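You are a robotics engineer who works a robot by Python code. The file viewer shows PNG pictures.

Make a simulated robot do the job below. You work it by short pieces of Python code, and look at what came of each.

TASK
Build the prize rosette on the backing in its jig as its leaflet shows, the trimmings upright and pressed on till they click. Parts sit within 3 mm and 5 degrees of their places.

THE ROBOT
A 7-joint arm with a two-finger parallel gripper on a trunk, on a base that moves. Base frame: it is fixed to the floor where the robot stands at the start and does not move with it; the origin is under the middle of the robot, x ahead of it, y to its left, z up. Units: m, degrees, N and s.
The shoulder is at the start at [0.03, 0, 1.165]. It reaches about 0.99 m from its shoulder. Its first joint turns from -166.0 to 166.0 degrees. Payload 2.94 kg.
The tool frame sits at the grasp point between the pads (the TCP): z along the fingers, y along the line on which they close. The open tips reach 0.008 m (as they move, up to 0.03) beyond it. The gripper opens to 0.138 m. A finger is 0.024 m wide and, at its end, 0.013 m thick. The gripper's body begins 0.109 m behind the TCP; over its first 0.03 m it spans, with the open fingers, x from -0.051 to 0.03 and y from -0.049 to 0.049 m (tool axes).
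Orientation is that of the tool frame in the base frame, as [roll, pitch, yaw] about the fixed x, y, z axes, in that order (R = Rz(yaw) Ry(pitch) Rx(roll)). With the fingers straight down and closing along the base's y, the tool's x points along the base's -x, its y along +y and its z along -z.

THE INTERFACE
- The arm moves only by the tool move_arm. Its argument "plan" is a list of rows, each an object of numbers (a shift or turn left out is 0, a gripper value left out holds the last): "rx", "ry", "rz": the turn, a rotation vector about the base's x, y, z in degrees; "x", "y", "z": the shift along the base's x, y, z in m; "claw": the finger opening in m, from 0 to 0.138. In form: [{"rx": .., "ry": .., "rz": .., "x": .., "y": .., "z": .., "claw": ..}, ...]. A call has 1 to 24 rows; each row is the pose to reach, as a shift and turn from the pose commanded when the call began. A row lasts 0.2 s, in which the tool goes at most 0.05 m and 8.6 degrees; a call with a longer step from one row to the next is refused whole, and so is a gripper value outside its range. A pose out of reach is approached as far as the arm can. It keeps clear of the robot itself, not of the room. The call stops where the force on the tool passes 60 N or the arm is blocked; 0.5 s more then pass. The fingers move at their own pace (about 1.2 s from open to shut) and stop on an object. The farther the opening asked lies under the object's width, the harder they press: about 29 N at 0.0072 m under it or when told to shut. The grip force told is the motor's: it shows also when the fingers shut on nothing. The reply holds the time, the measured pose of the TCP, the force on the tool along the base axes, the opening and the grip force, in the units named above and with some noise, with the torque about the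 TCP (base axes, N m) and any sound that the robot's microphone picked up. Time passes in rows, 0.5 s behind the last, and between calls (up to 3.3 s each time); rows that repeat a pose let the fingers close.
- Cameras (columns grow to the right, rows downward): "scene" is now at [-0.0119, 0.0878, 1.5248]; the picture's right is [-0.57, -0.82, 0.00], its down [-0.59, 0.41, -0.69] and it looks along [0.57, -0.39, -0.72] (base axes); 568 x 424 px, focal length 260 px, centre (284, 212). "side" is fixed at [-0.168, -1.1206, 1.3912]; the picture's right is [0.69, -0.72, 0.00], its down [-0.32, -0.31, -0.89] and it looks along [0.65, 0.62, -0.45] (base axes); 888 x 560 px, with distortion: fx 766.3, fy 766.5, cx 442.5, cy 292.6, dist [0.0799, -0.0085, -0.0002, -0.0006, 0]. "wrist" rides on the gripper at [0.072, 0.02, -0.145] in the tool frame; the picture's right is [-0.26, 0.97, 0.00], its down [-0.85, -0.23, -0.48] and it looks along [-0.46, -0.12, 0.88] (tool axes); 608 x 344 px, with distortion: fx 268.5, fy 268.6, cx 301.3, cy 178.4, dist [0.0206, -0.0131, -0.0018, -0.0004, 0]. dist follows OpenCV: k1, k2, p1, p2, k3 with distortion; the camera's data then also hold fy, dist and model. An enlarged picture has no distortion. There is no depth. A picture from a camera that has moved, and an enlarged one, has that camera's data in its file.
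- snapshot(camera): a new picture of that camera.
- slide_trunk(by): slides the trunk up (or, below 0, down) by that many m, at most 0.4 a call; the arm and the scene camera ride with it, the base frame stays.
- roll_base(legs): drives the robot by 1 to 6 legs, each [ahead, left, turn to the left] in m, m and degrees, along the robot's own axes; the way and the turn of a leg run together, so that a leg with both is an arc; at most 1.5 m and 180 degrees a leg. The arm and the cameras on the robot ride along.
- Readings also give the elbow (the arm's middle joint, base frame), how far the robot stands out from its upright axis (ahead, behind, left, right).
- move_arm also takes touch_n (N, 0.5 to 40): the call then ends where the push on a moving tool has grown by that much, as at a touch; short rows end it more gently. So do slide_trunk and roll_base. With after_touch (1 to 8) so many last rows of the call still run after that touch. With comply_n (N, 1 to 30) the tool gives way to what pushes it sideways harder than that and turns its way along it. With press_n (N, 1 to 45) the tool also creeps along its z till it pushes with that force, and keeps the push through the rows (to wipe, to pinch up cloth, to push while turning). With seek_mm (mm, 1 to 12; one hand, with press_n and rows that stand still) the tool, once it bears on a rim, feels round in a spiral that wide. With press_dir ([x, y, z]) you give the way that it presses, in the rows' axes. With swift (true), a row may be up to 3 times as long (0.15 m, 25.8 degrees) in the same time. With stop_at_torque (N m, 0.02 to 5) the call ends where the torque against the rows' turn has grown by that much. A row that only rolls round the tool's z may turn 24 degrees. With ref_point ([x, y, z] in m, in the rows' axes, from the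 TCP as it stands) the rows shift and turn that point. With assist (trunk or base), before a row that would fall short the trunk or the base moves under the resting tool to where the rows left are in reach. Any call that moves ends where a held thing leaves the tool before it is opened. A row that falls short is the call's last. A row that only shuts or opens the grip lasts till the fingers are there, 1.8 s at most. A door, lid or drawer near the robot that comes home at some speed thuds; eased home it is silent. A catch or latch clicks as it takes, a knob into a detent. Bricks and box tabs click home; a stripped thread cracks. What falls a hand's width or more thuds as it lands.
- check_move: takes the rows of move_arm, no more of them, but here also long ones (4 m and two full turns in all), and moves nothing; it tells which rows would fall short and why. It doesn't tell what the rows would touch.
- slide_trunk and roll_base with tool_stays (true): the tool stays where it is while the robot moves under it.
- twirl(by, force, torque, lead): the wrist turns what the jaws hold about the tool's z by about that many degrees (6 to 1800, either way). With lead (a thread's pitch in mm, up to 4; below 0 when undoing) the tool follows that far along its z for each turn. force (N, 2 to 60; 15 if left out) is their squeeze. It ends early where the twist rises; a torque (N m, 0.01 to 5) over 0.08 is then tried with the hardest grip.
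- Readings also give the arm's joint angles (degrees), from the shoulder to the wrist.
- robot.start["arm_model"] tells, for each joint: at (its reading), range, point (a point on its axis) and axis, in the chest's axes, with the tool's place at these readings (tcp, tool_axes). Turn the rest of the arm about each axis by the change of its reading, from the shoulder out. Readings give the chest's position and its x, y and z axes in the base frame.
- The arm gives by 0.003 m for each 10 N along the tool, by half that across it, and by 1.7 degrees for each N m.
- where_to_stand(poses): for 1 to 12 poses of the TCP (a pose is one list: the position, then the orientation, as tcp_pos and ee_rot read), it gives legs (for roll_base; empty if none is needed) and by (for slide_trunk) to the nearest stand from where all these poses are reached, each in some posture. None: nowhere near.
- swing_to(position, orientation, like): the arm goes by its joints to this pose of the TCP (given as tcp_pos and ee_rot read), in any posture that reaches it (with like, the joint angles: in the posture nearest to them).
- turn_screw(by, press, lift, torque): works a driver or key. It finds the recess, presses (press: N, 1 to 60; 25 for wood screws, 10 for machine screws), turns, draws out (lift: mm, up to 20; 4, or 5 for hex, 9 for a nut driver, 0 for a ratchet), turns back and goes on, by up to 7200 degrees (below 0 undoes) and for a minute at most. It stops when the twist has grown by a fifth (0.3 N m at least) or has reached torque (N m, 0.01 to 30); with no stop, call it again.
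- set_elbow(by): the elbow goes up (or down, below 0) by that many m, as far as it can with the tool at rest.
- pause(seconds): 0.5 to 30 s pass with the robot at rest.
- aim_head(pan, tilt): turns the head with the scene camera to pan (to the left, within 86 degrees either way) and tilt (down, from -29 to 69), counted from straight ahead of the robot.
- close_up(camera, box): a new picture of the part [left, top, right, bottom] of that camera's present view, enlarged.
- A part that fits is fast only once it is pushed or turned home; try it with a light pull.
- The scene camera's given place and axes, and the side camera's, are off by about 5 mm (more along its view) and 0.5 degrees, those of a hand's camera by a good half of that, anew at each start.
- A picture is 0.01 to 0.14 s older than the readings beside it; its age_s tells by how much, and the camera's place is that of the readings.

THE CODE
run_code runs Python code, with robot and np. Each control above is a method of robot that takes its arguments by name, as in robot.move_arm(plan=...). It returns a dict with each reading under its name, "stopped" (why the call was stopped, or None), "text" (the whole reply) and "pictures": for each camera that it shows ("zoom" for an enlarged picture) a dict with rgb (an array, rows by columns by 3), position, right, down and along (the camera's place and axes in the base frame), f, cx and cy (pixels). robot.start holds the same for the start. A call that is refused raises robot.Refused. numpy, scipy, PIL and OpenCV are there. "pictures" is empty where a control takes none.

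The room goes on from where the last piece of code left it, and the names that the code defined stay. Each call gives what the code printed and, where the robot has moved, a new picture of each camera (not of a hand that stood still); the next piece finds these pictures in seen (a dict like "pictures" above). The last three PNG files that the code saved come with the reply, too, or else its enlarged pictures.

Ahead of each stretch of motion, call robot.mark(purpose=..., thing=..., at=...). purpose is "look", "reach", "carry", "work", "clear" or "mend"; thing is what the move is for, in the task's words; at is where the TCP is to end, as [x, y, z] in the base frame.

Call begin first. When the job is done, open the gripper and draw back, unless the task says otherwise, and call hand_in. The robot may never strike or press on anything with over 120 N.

Request:
begin()

```text
The code runs in /workdir/runs/start0.
time: 0.0
tcp_pos: [-0.0694, -0.3084, 1.0408]
ee_rot: [179.9, 0.0, -180.0]
force: [0.4, 0.7, 1.1]
torque: [-0.03, 0.02, 0.01]
finger_gap: 0.1382
gripper_force: 0.0
joint angles: [100.2, 1.4, -7.8, 131.1, 0.3, 47.5, -108.2]
elbow: [0.0176, -0.0399, 1.5242]
trunk travel left (down, up): [-0.385, 0.069]
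robot x, y, heading: [0.0032, -0.0031, 0.0]
stands out: [0.283, 0.283, 0.283, 0.402]
chest position: [-0.0001, 0.0008, 1.1649]
chest axes: [[1.0, 0.0, 0.0], [0.0, 1.0, 0.0], [0.0, 0.0, 1.0]]
head pan, tilt: [-34.7, 46.1]
at 0 s; pictures: scene, wrist, side
```

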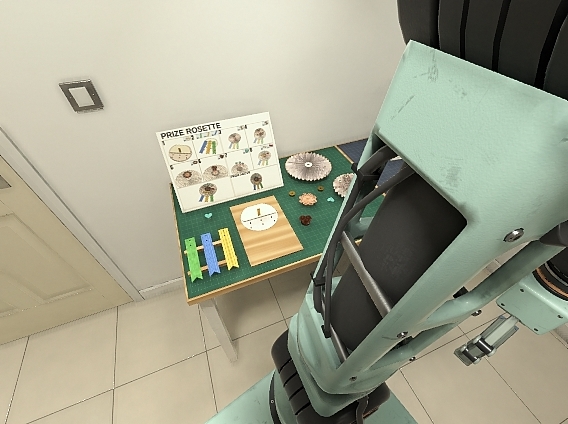

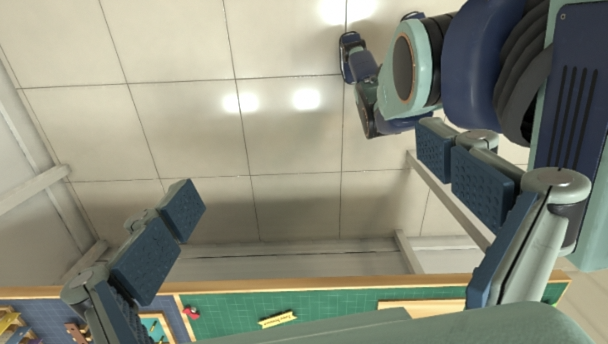

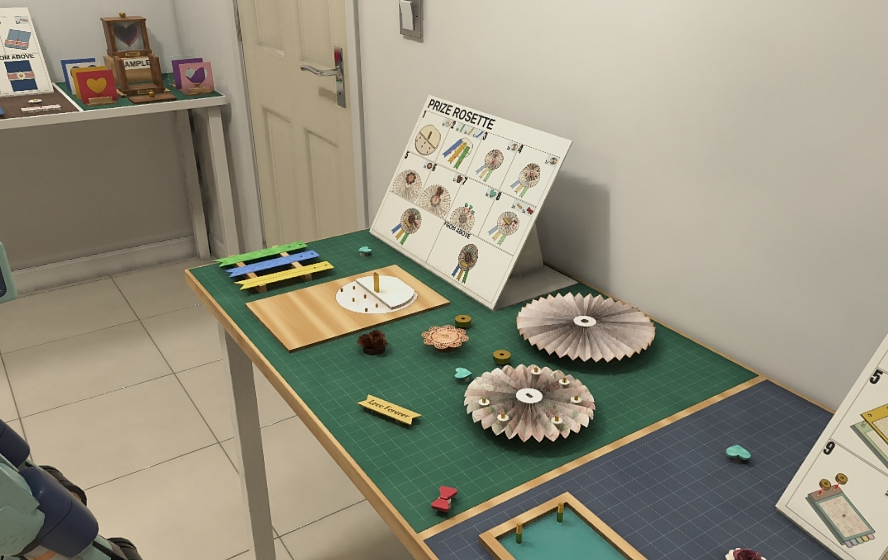

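```python
from PIL import Image
import cv2
print(robot.start.keys())
print(robot.start['arm_model'])
def cu(cam, box, name):
    r = robot.close_up(camera=cam, box=box)
    p = r['pictures']['zoom']
    Image.fromarray(p['rgb']).save(name)
    print(name, p['rgb'].shape, {k:v for k,v in p.items() if k!='rgb'})
    return p
a=cu('scene',[150,105,290,215],'a.png')
b=cu('side',[360,85,580,315],'b.png')
print(robot.start['text'])
```

```text
dict_keys(['stopped', 'text', 'time', 'tcp_pos', 'ee_rot', 'force', 'torque', 'finger_gap', 'gripper_force', 'joint angles', 'elbow', 'trunk travel left (down, up)', 'robot x, y, heading', 'stands out', 'chest position', 'chest axes', 'head pan, tilt', 'pictures', 'arm_model'])
{'at': [100.16, 1.43, -7.85, 131.05, 0.28, 47.54, -108.19], 'range': [[-164.0, 164.0], [-84.0, 118.0], [-147.0, 147.0], [2.0, 147.0], [-164.0, 164.0], [-115.0, 115.0], [-172.0, 172.0]], 'point': [[0.03, 0.0, -0.14], [0.03, 0.0, 0.0], [0.0295, -0.0027, 0.108], [0.0178, -0.0414, 0.359], [-0.015, -0.1418, 0.3087], [-0.0698, -0.3086, 0.148], [-0.0697, -0.3086, 0.078]], 'axis': [[0.0, 0.0, -1.0], [0.9843, -0.1763, 0.0], [-0.0044, -0.0245, 0.9997], [0.951, -0.309, -0.0034], [-0.2301, -0.7009, -0.6752], [0.95, -0.3121, 0.0001], [0.0002, 0.0, -1.0]], 'slides': [False, False, False, False, False, False, False], 'tcp': [-0.0697, -0.3086, -0.124], 'tool_axes': [[-1.0, -0.0001, -0.0002], [-0.0001, 1.0, 0.0], [0.0002, 0.0, -1.0]]}
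a.png (424, 568, 3) {'position': array([-0.0119,  0.0878,  1.5248]), 'right': array([-0.5688, -0.8225,  0.    ]), 'down': array([-0.5926,  0.4098, -0.6935]), 'along': array([ 0.5704, -0.3945, -0.7205]), 'f': 1002.1, 'cx': 530.7, 'cy': 412.4, 'age_s': 0.034}
b.png (562, 888, 3) {'position': array([-0.168 , -1.1206,  1.3912]), 'right': array([ 0.692 , -0.7219,  0.    ]), 'down': array([-0.3228, -0.3095, -0.8944]), 'along': array([ 0.6457,  0.6189, -0.4472]), 'f': 1883.2, 'cx': 376.6, 'cy': 507.0, 'age_s': 0.104}
time: 0.0
tcp_pos: [-0.0694, -0.3084, 1.0408]
ee_rot: [179.9, 0.0, -180.0]
force: [0.4, 0.7, 1.1]
torque: [-0.03, 0.02, 0.01]
finger_gap: 0.1382
gripper_force: 0.0
joint angles: [100.2, 1.4, -7.8, 131.1, 0.3, 47.5, -108.2]
elbow: [0.0176, -0.0399, 1.5242]
trunk travel left (down, up): [-0.385, 0.069]
robot x, y, heading: [0.0032, -0.0031, 0.0]
stands out: [0.283, 0.283, 0.283, 0.402]
chest position: [-0.0001, 0.0008, 1.1649]
chest axes: [[1.0, 0.0, 0.0], [0.0, 1.0, 0.0], [0.0, 0.0, 1.0]]
head pan, tilt: [-34.7, 46.1]
at 0 s; pictures: a.png, b.png
```

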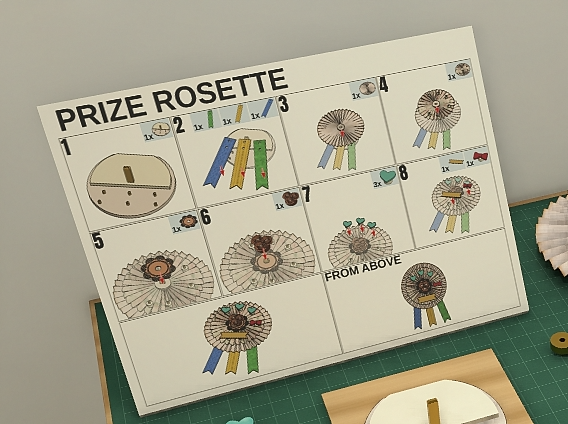

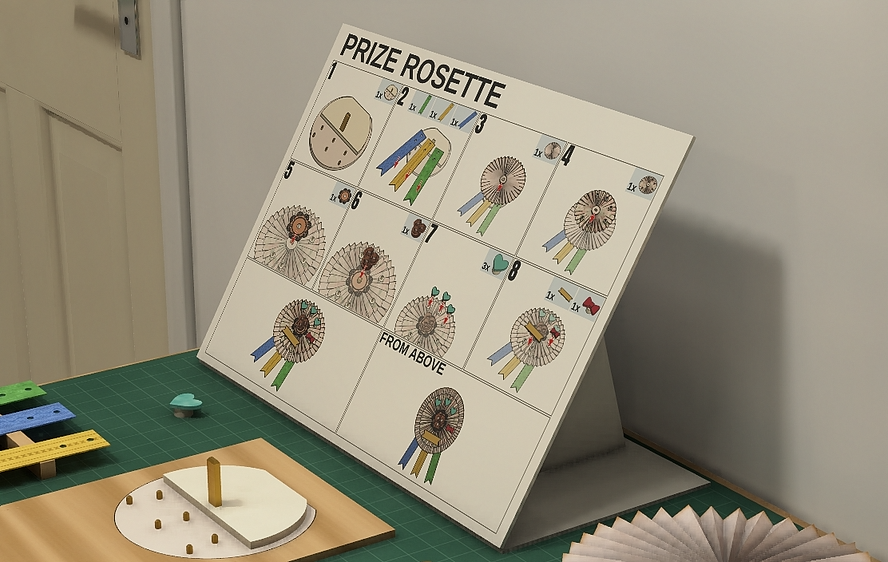

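```python
def cu(cam, box, name=None, up=1):
    r = robot.close_up(camera=cam, box=box)
    p = r['pictures']['zoom']
    if name:
        im=Image.fromarray(p['rgb'])
        if up!=1: im=im.resize((int(im.width*up),int(im.height*up)),Image.LANCZOS)
        im.save(name)
    return p
a=cu('side',[400,100,548,193],'a.png',1.6)
b=cu('side',[385,155,533,248],'b.png',1.6)
c=cu('side',[375,200,523,293],'c.png',1.6)
```

```text
at 0 s; pictures: a.png, b.png, c.png
```

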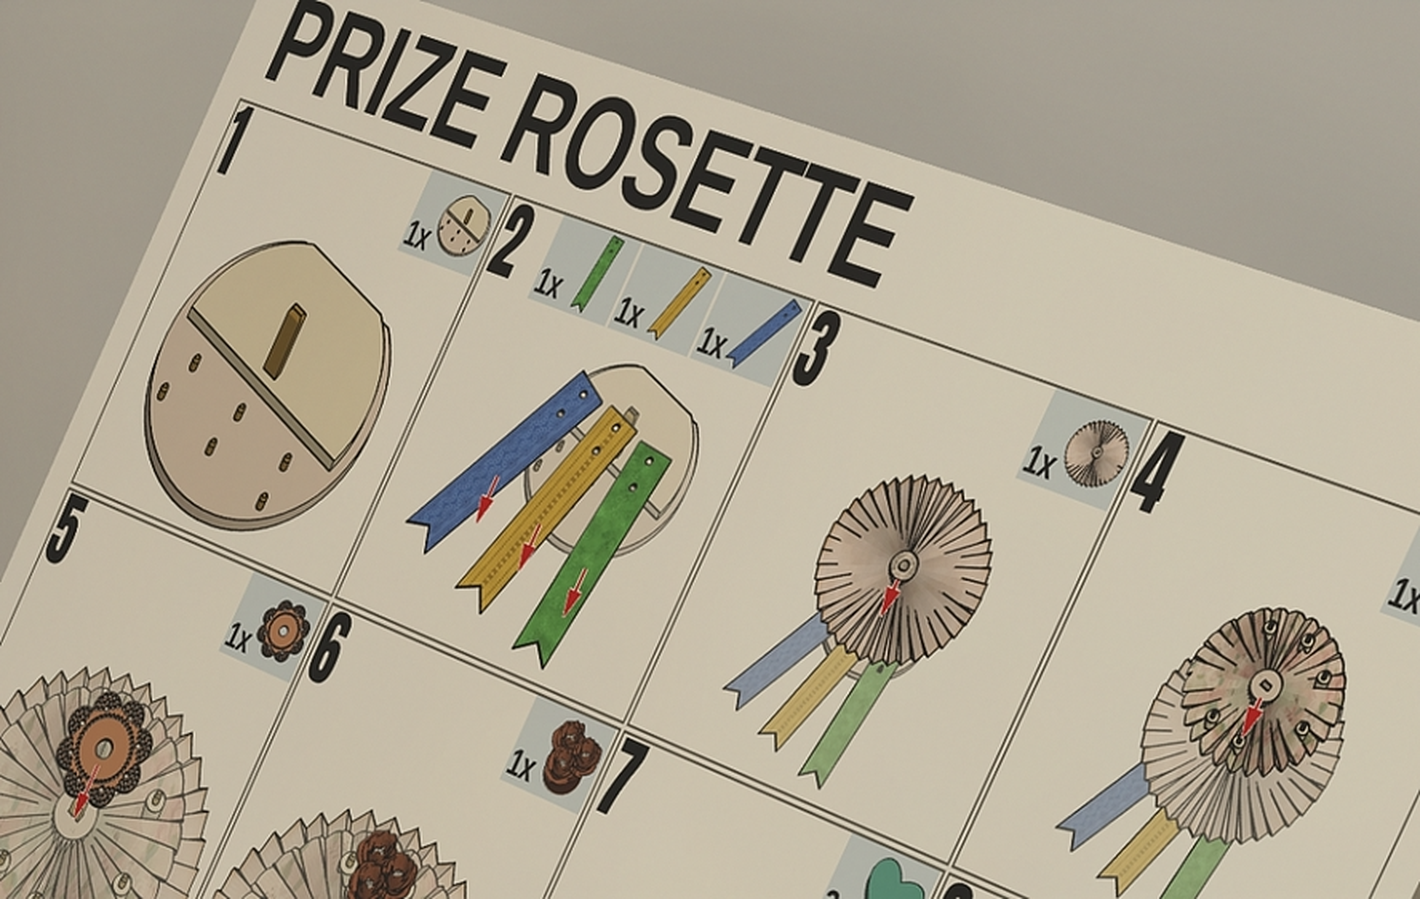

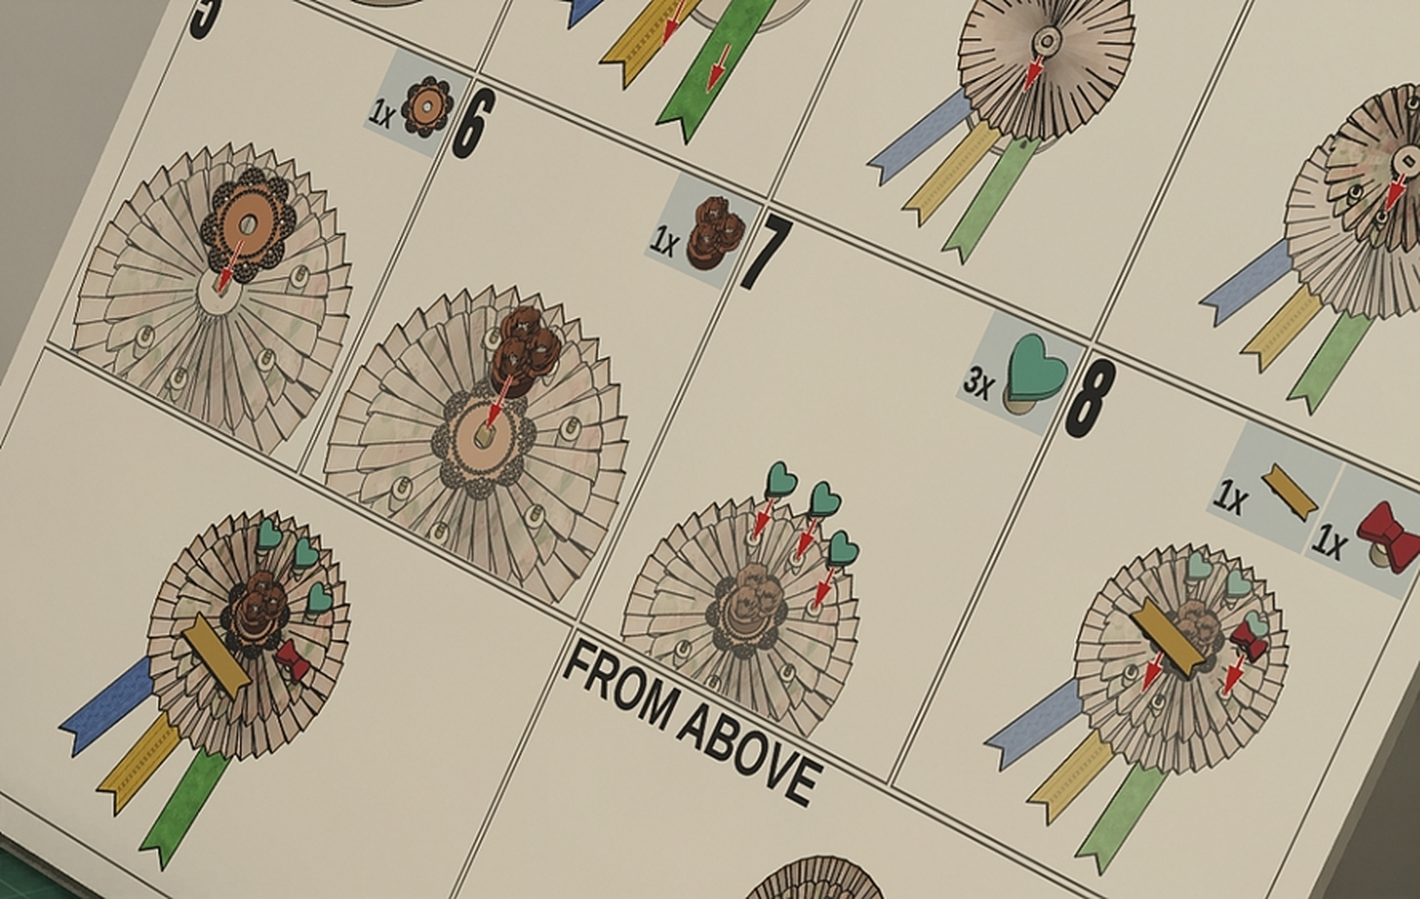

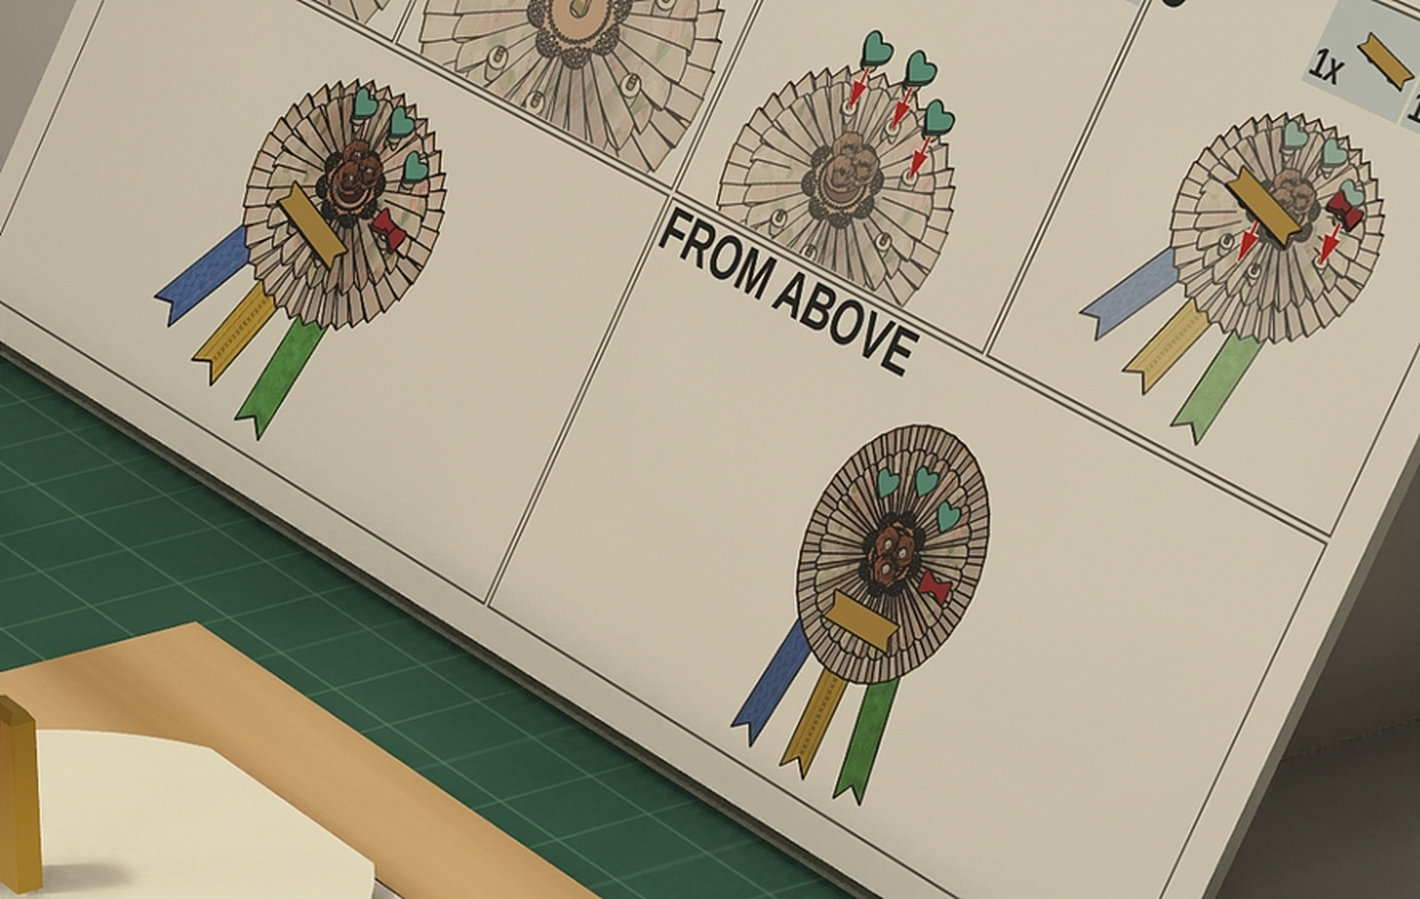

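```python
a=cu('side',[205,220,353,313],'a.png',1.6)
b=cu('side',[315,235,463,328],'b.png',1.6)
c=cu('side',[345,305,493,398],'c.png',1.6)
```

```text
at 0 s; pictures: a.png, b.png, c.png
```

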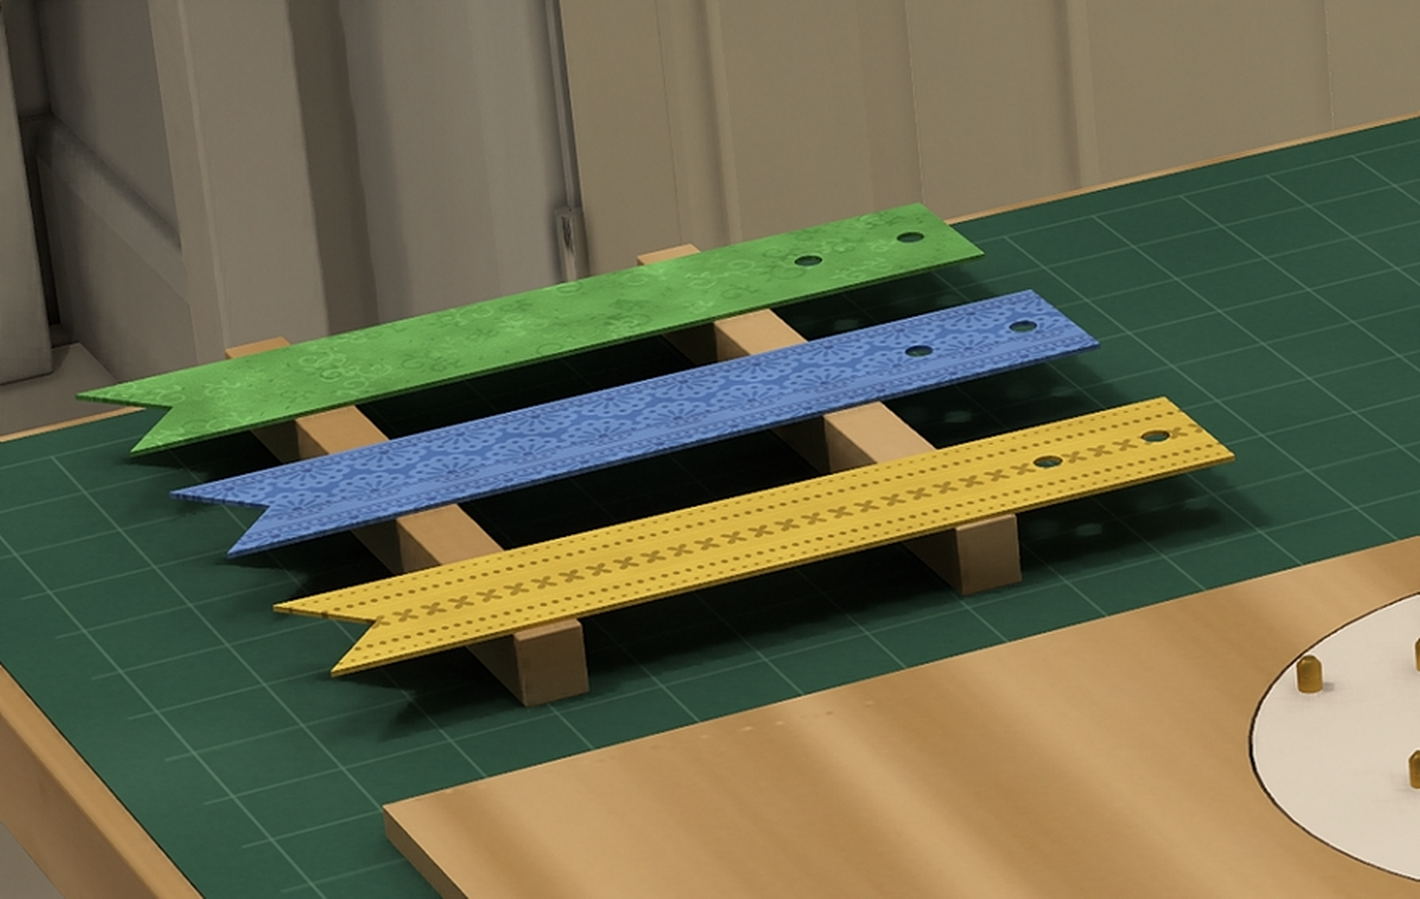

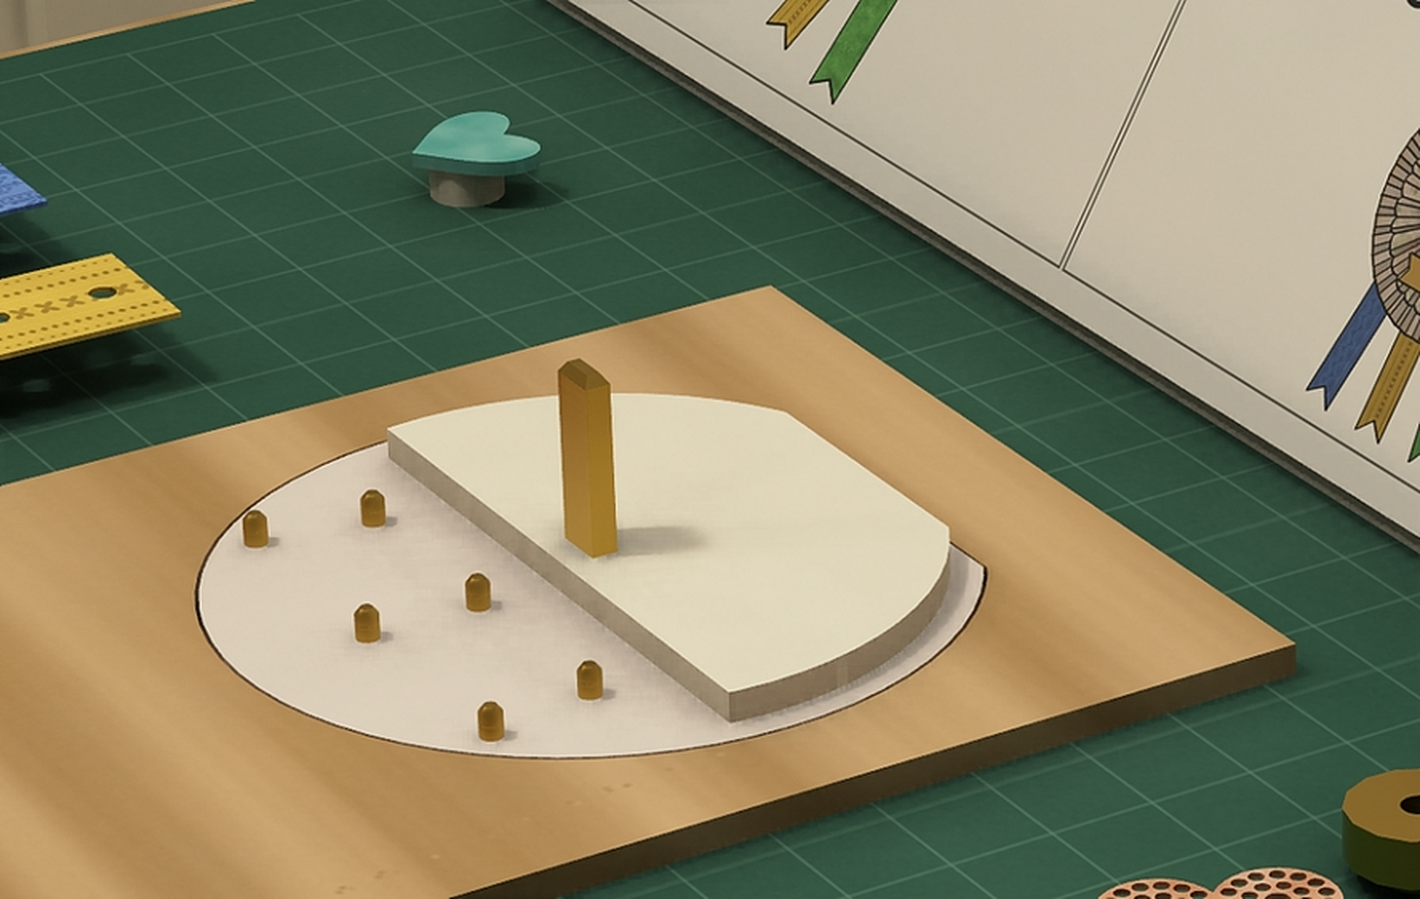

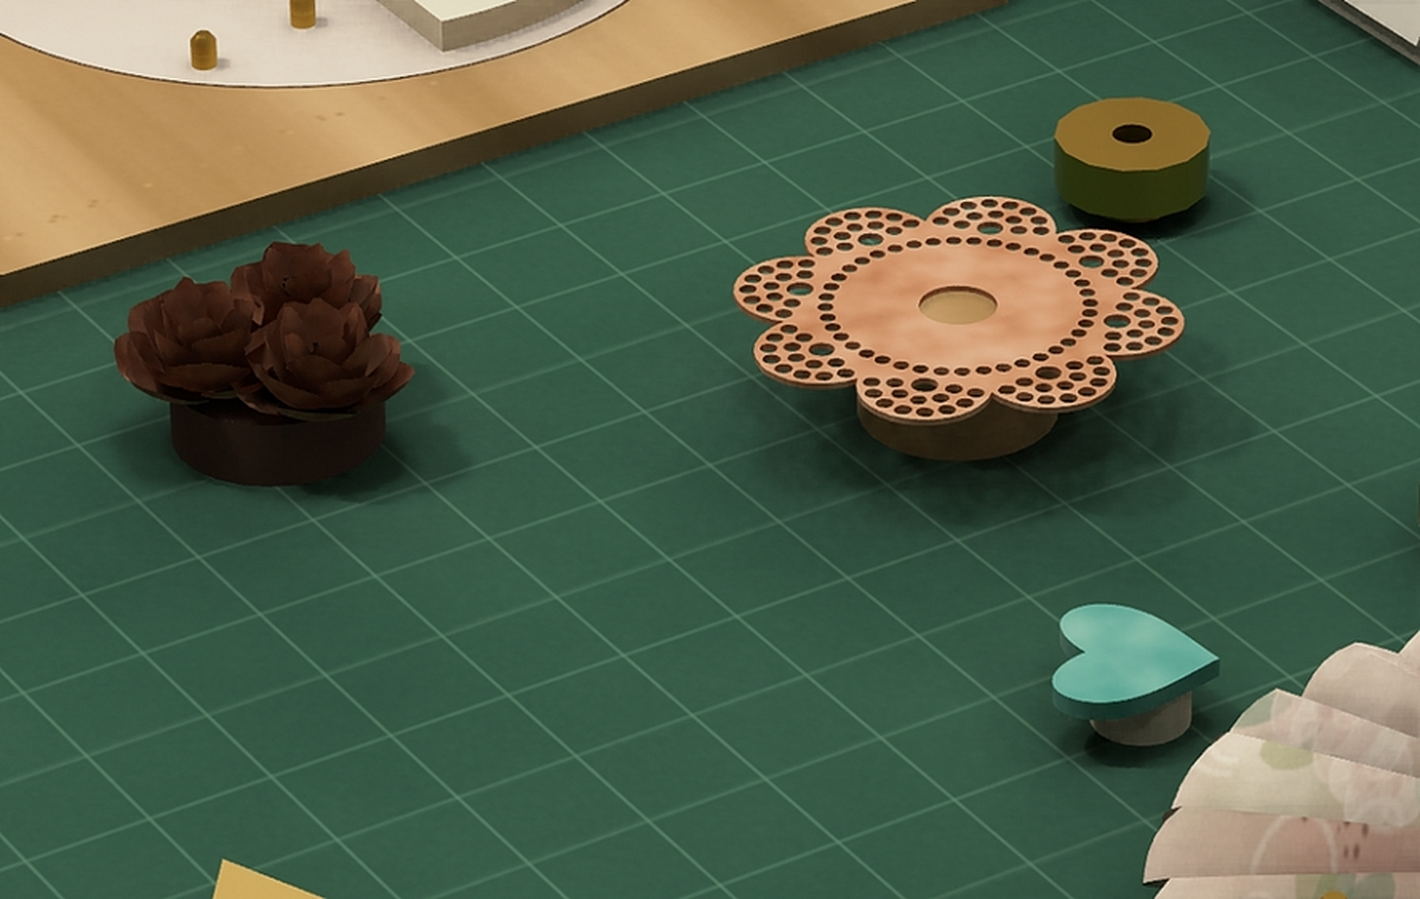

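```python
a=cu('side',[510,280,662,375],'a.png',1.6)
b=cu('side',[450,350,602,450],'b.png',1.6)
c=cu('side',[340,385,500,525],'c.png',1.6)
```

```text
at 0 s; pictures: a.png, b.png, c.png
```

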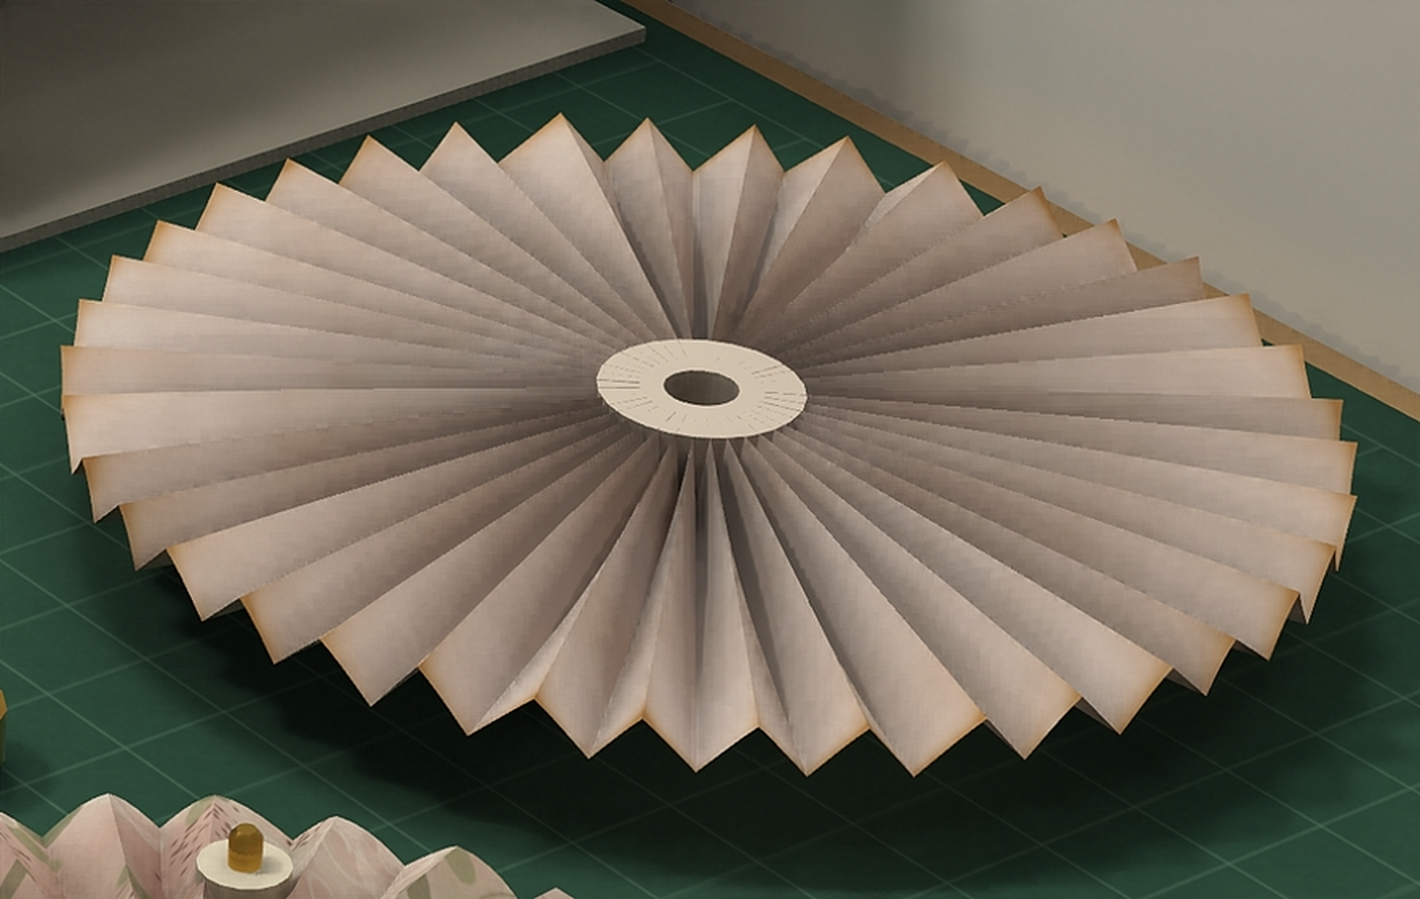

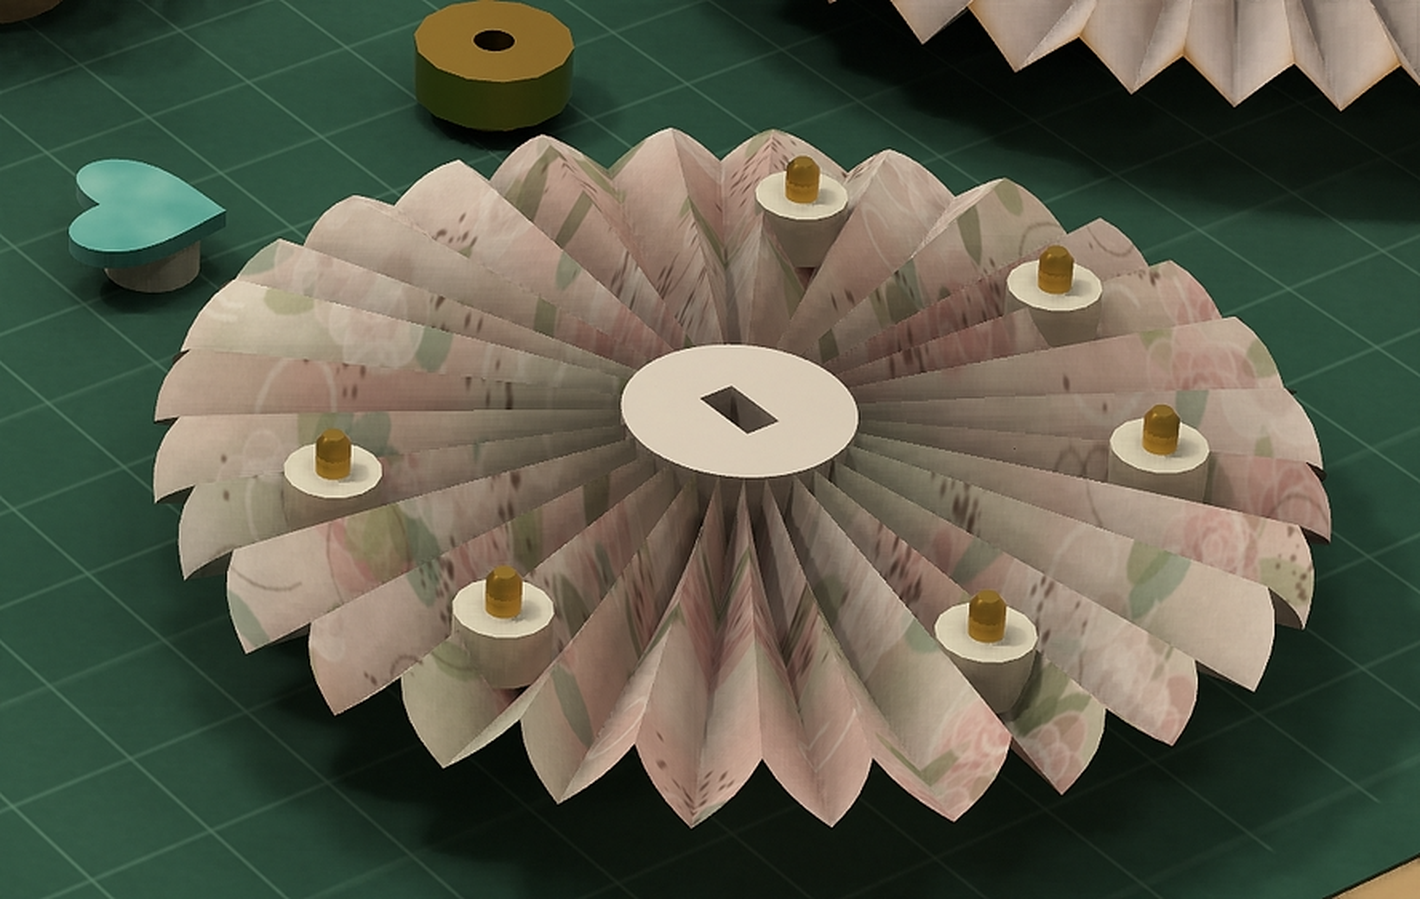

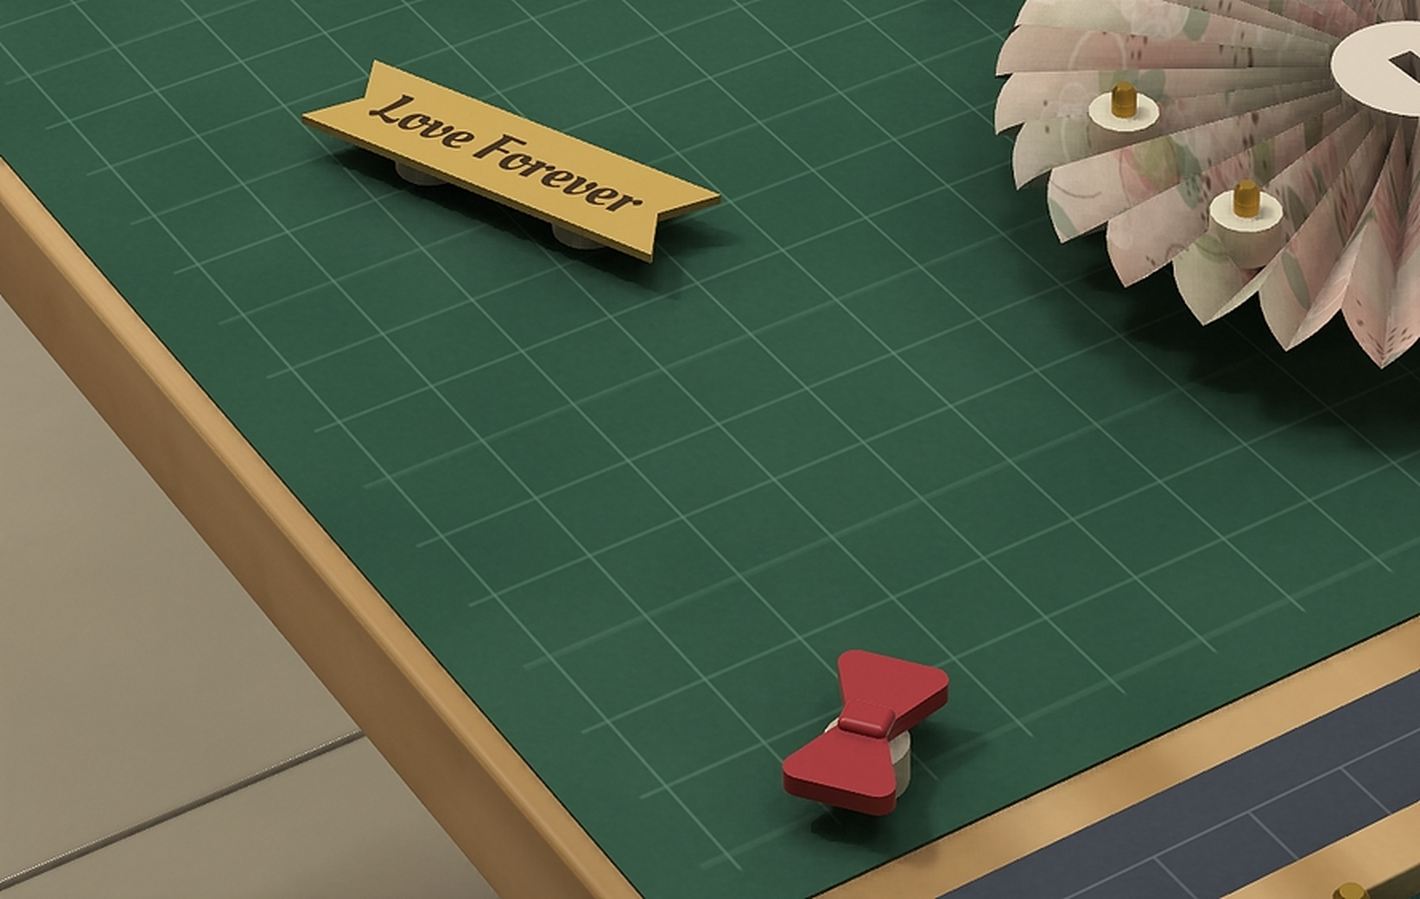

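```python
a=cu('scene',[170,195,310,295],'a.png',2.4)
b=cu('scene',[270,140,370,230],'b.png',2.4)
c=cu('side',[560,380,888,560],'c.png',1.6)
```

```text
at 0 s; pictures: a.png, b.png, c.png
```

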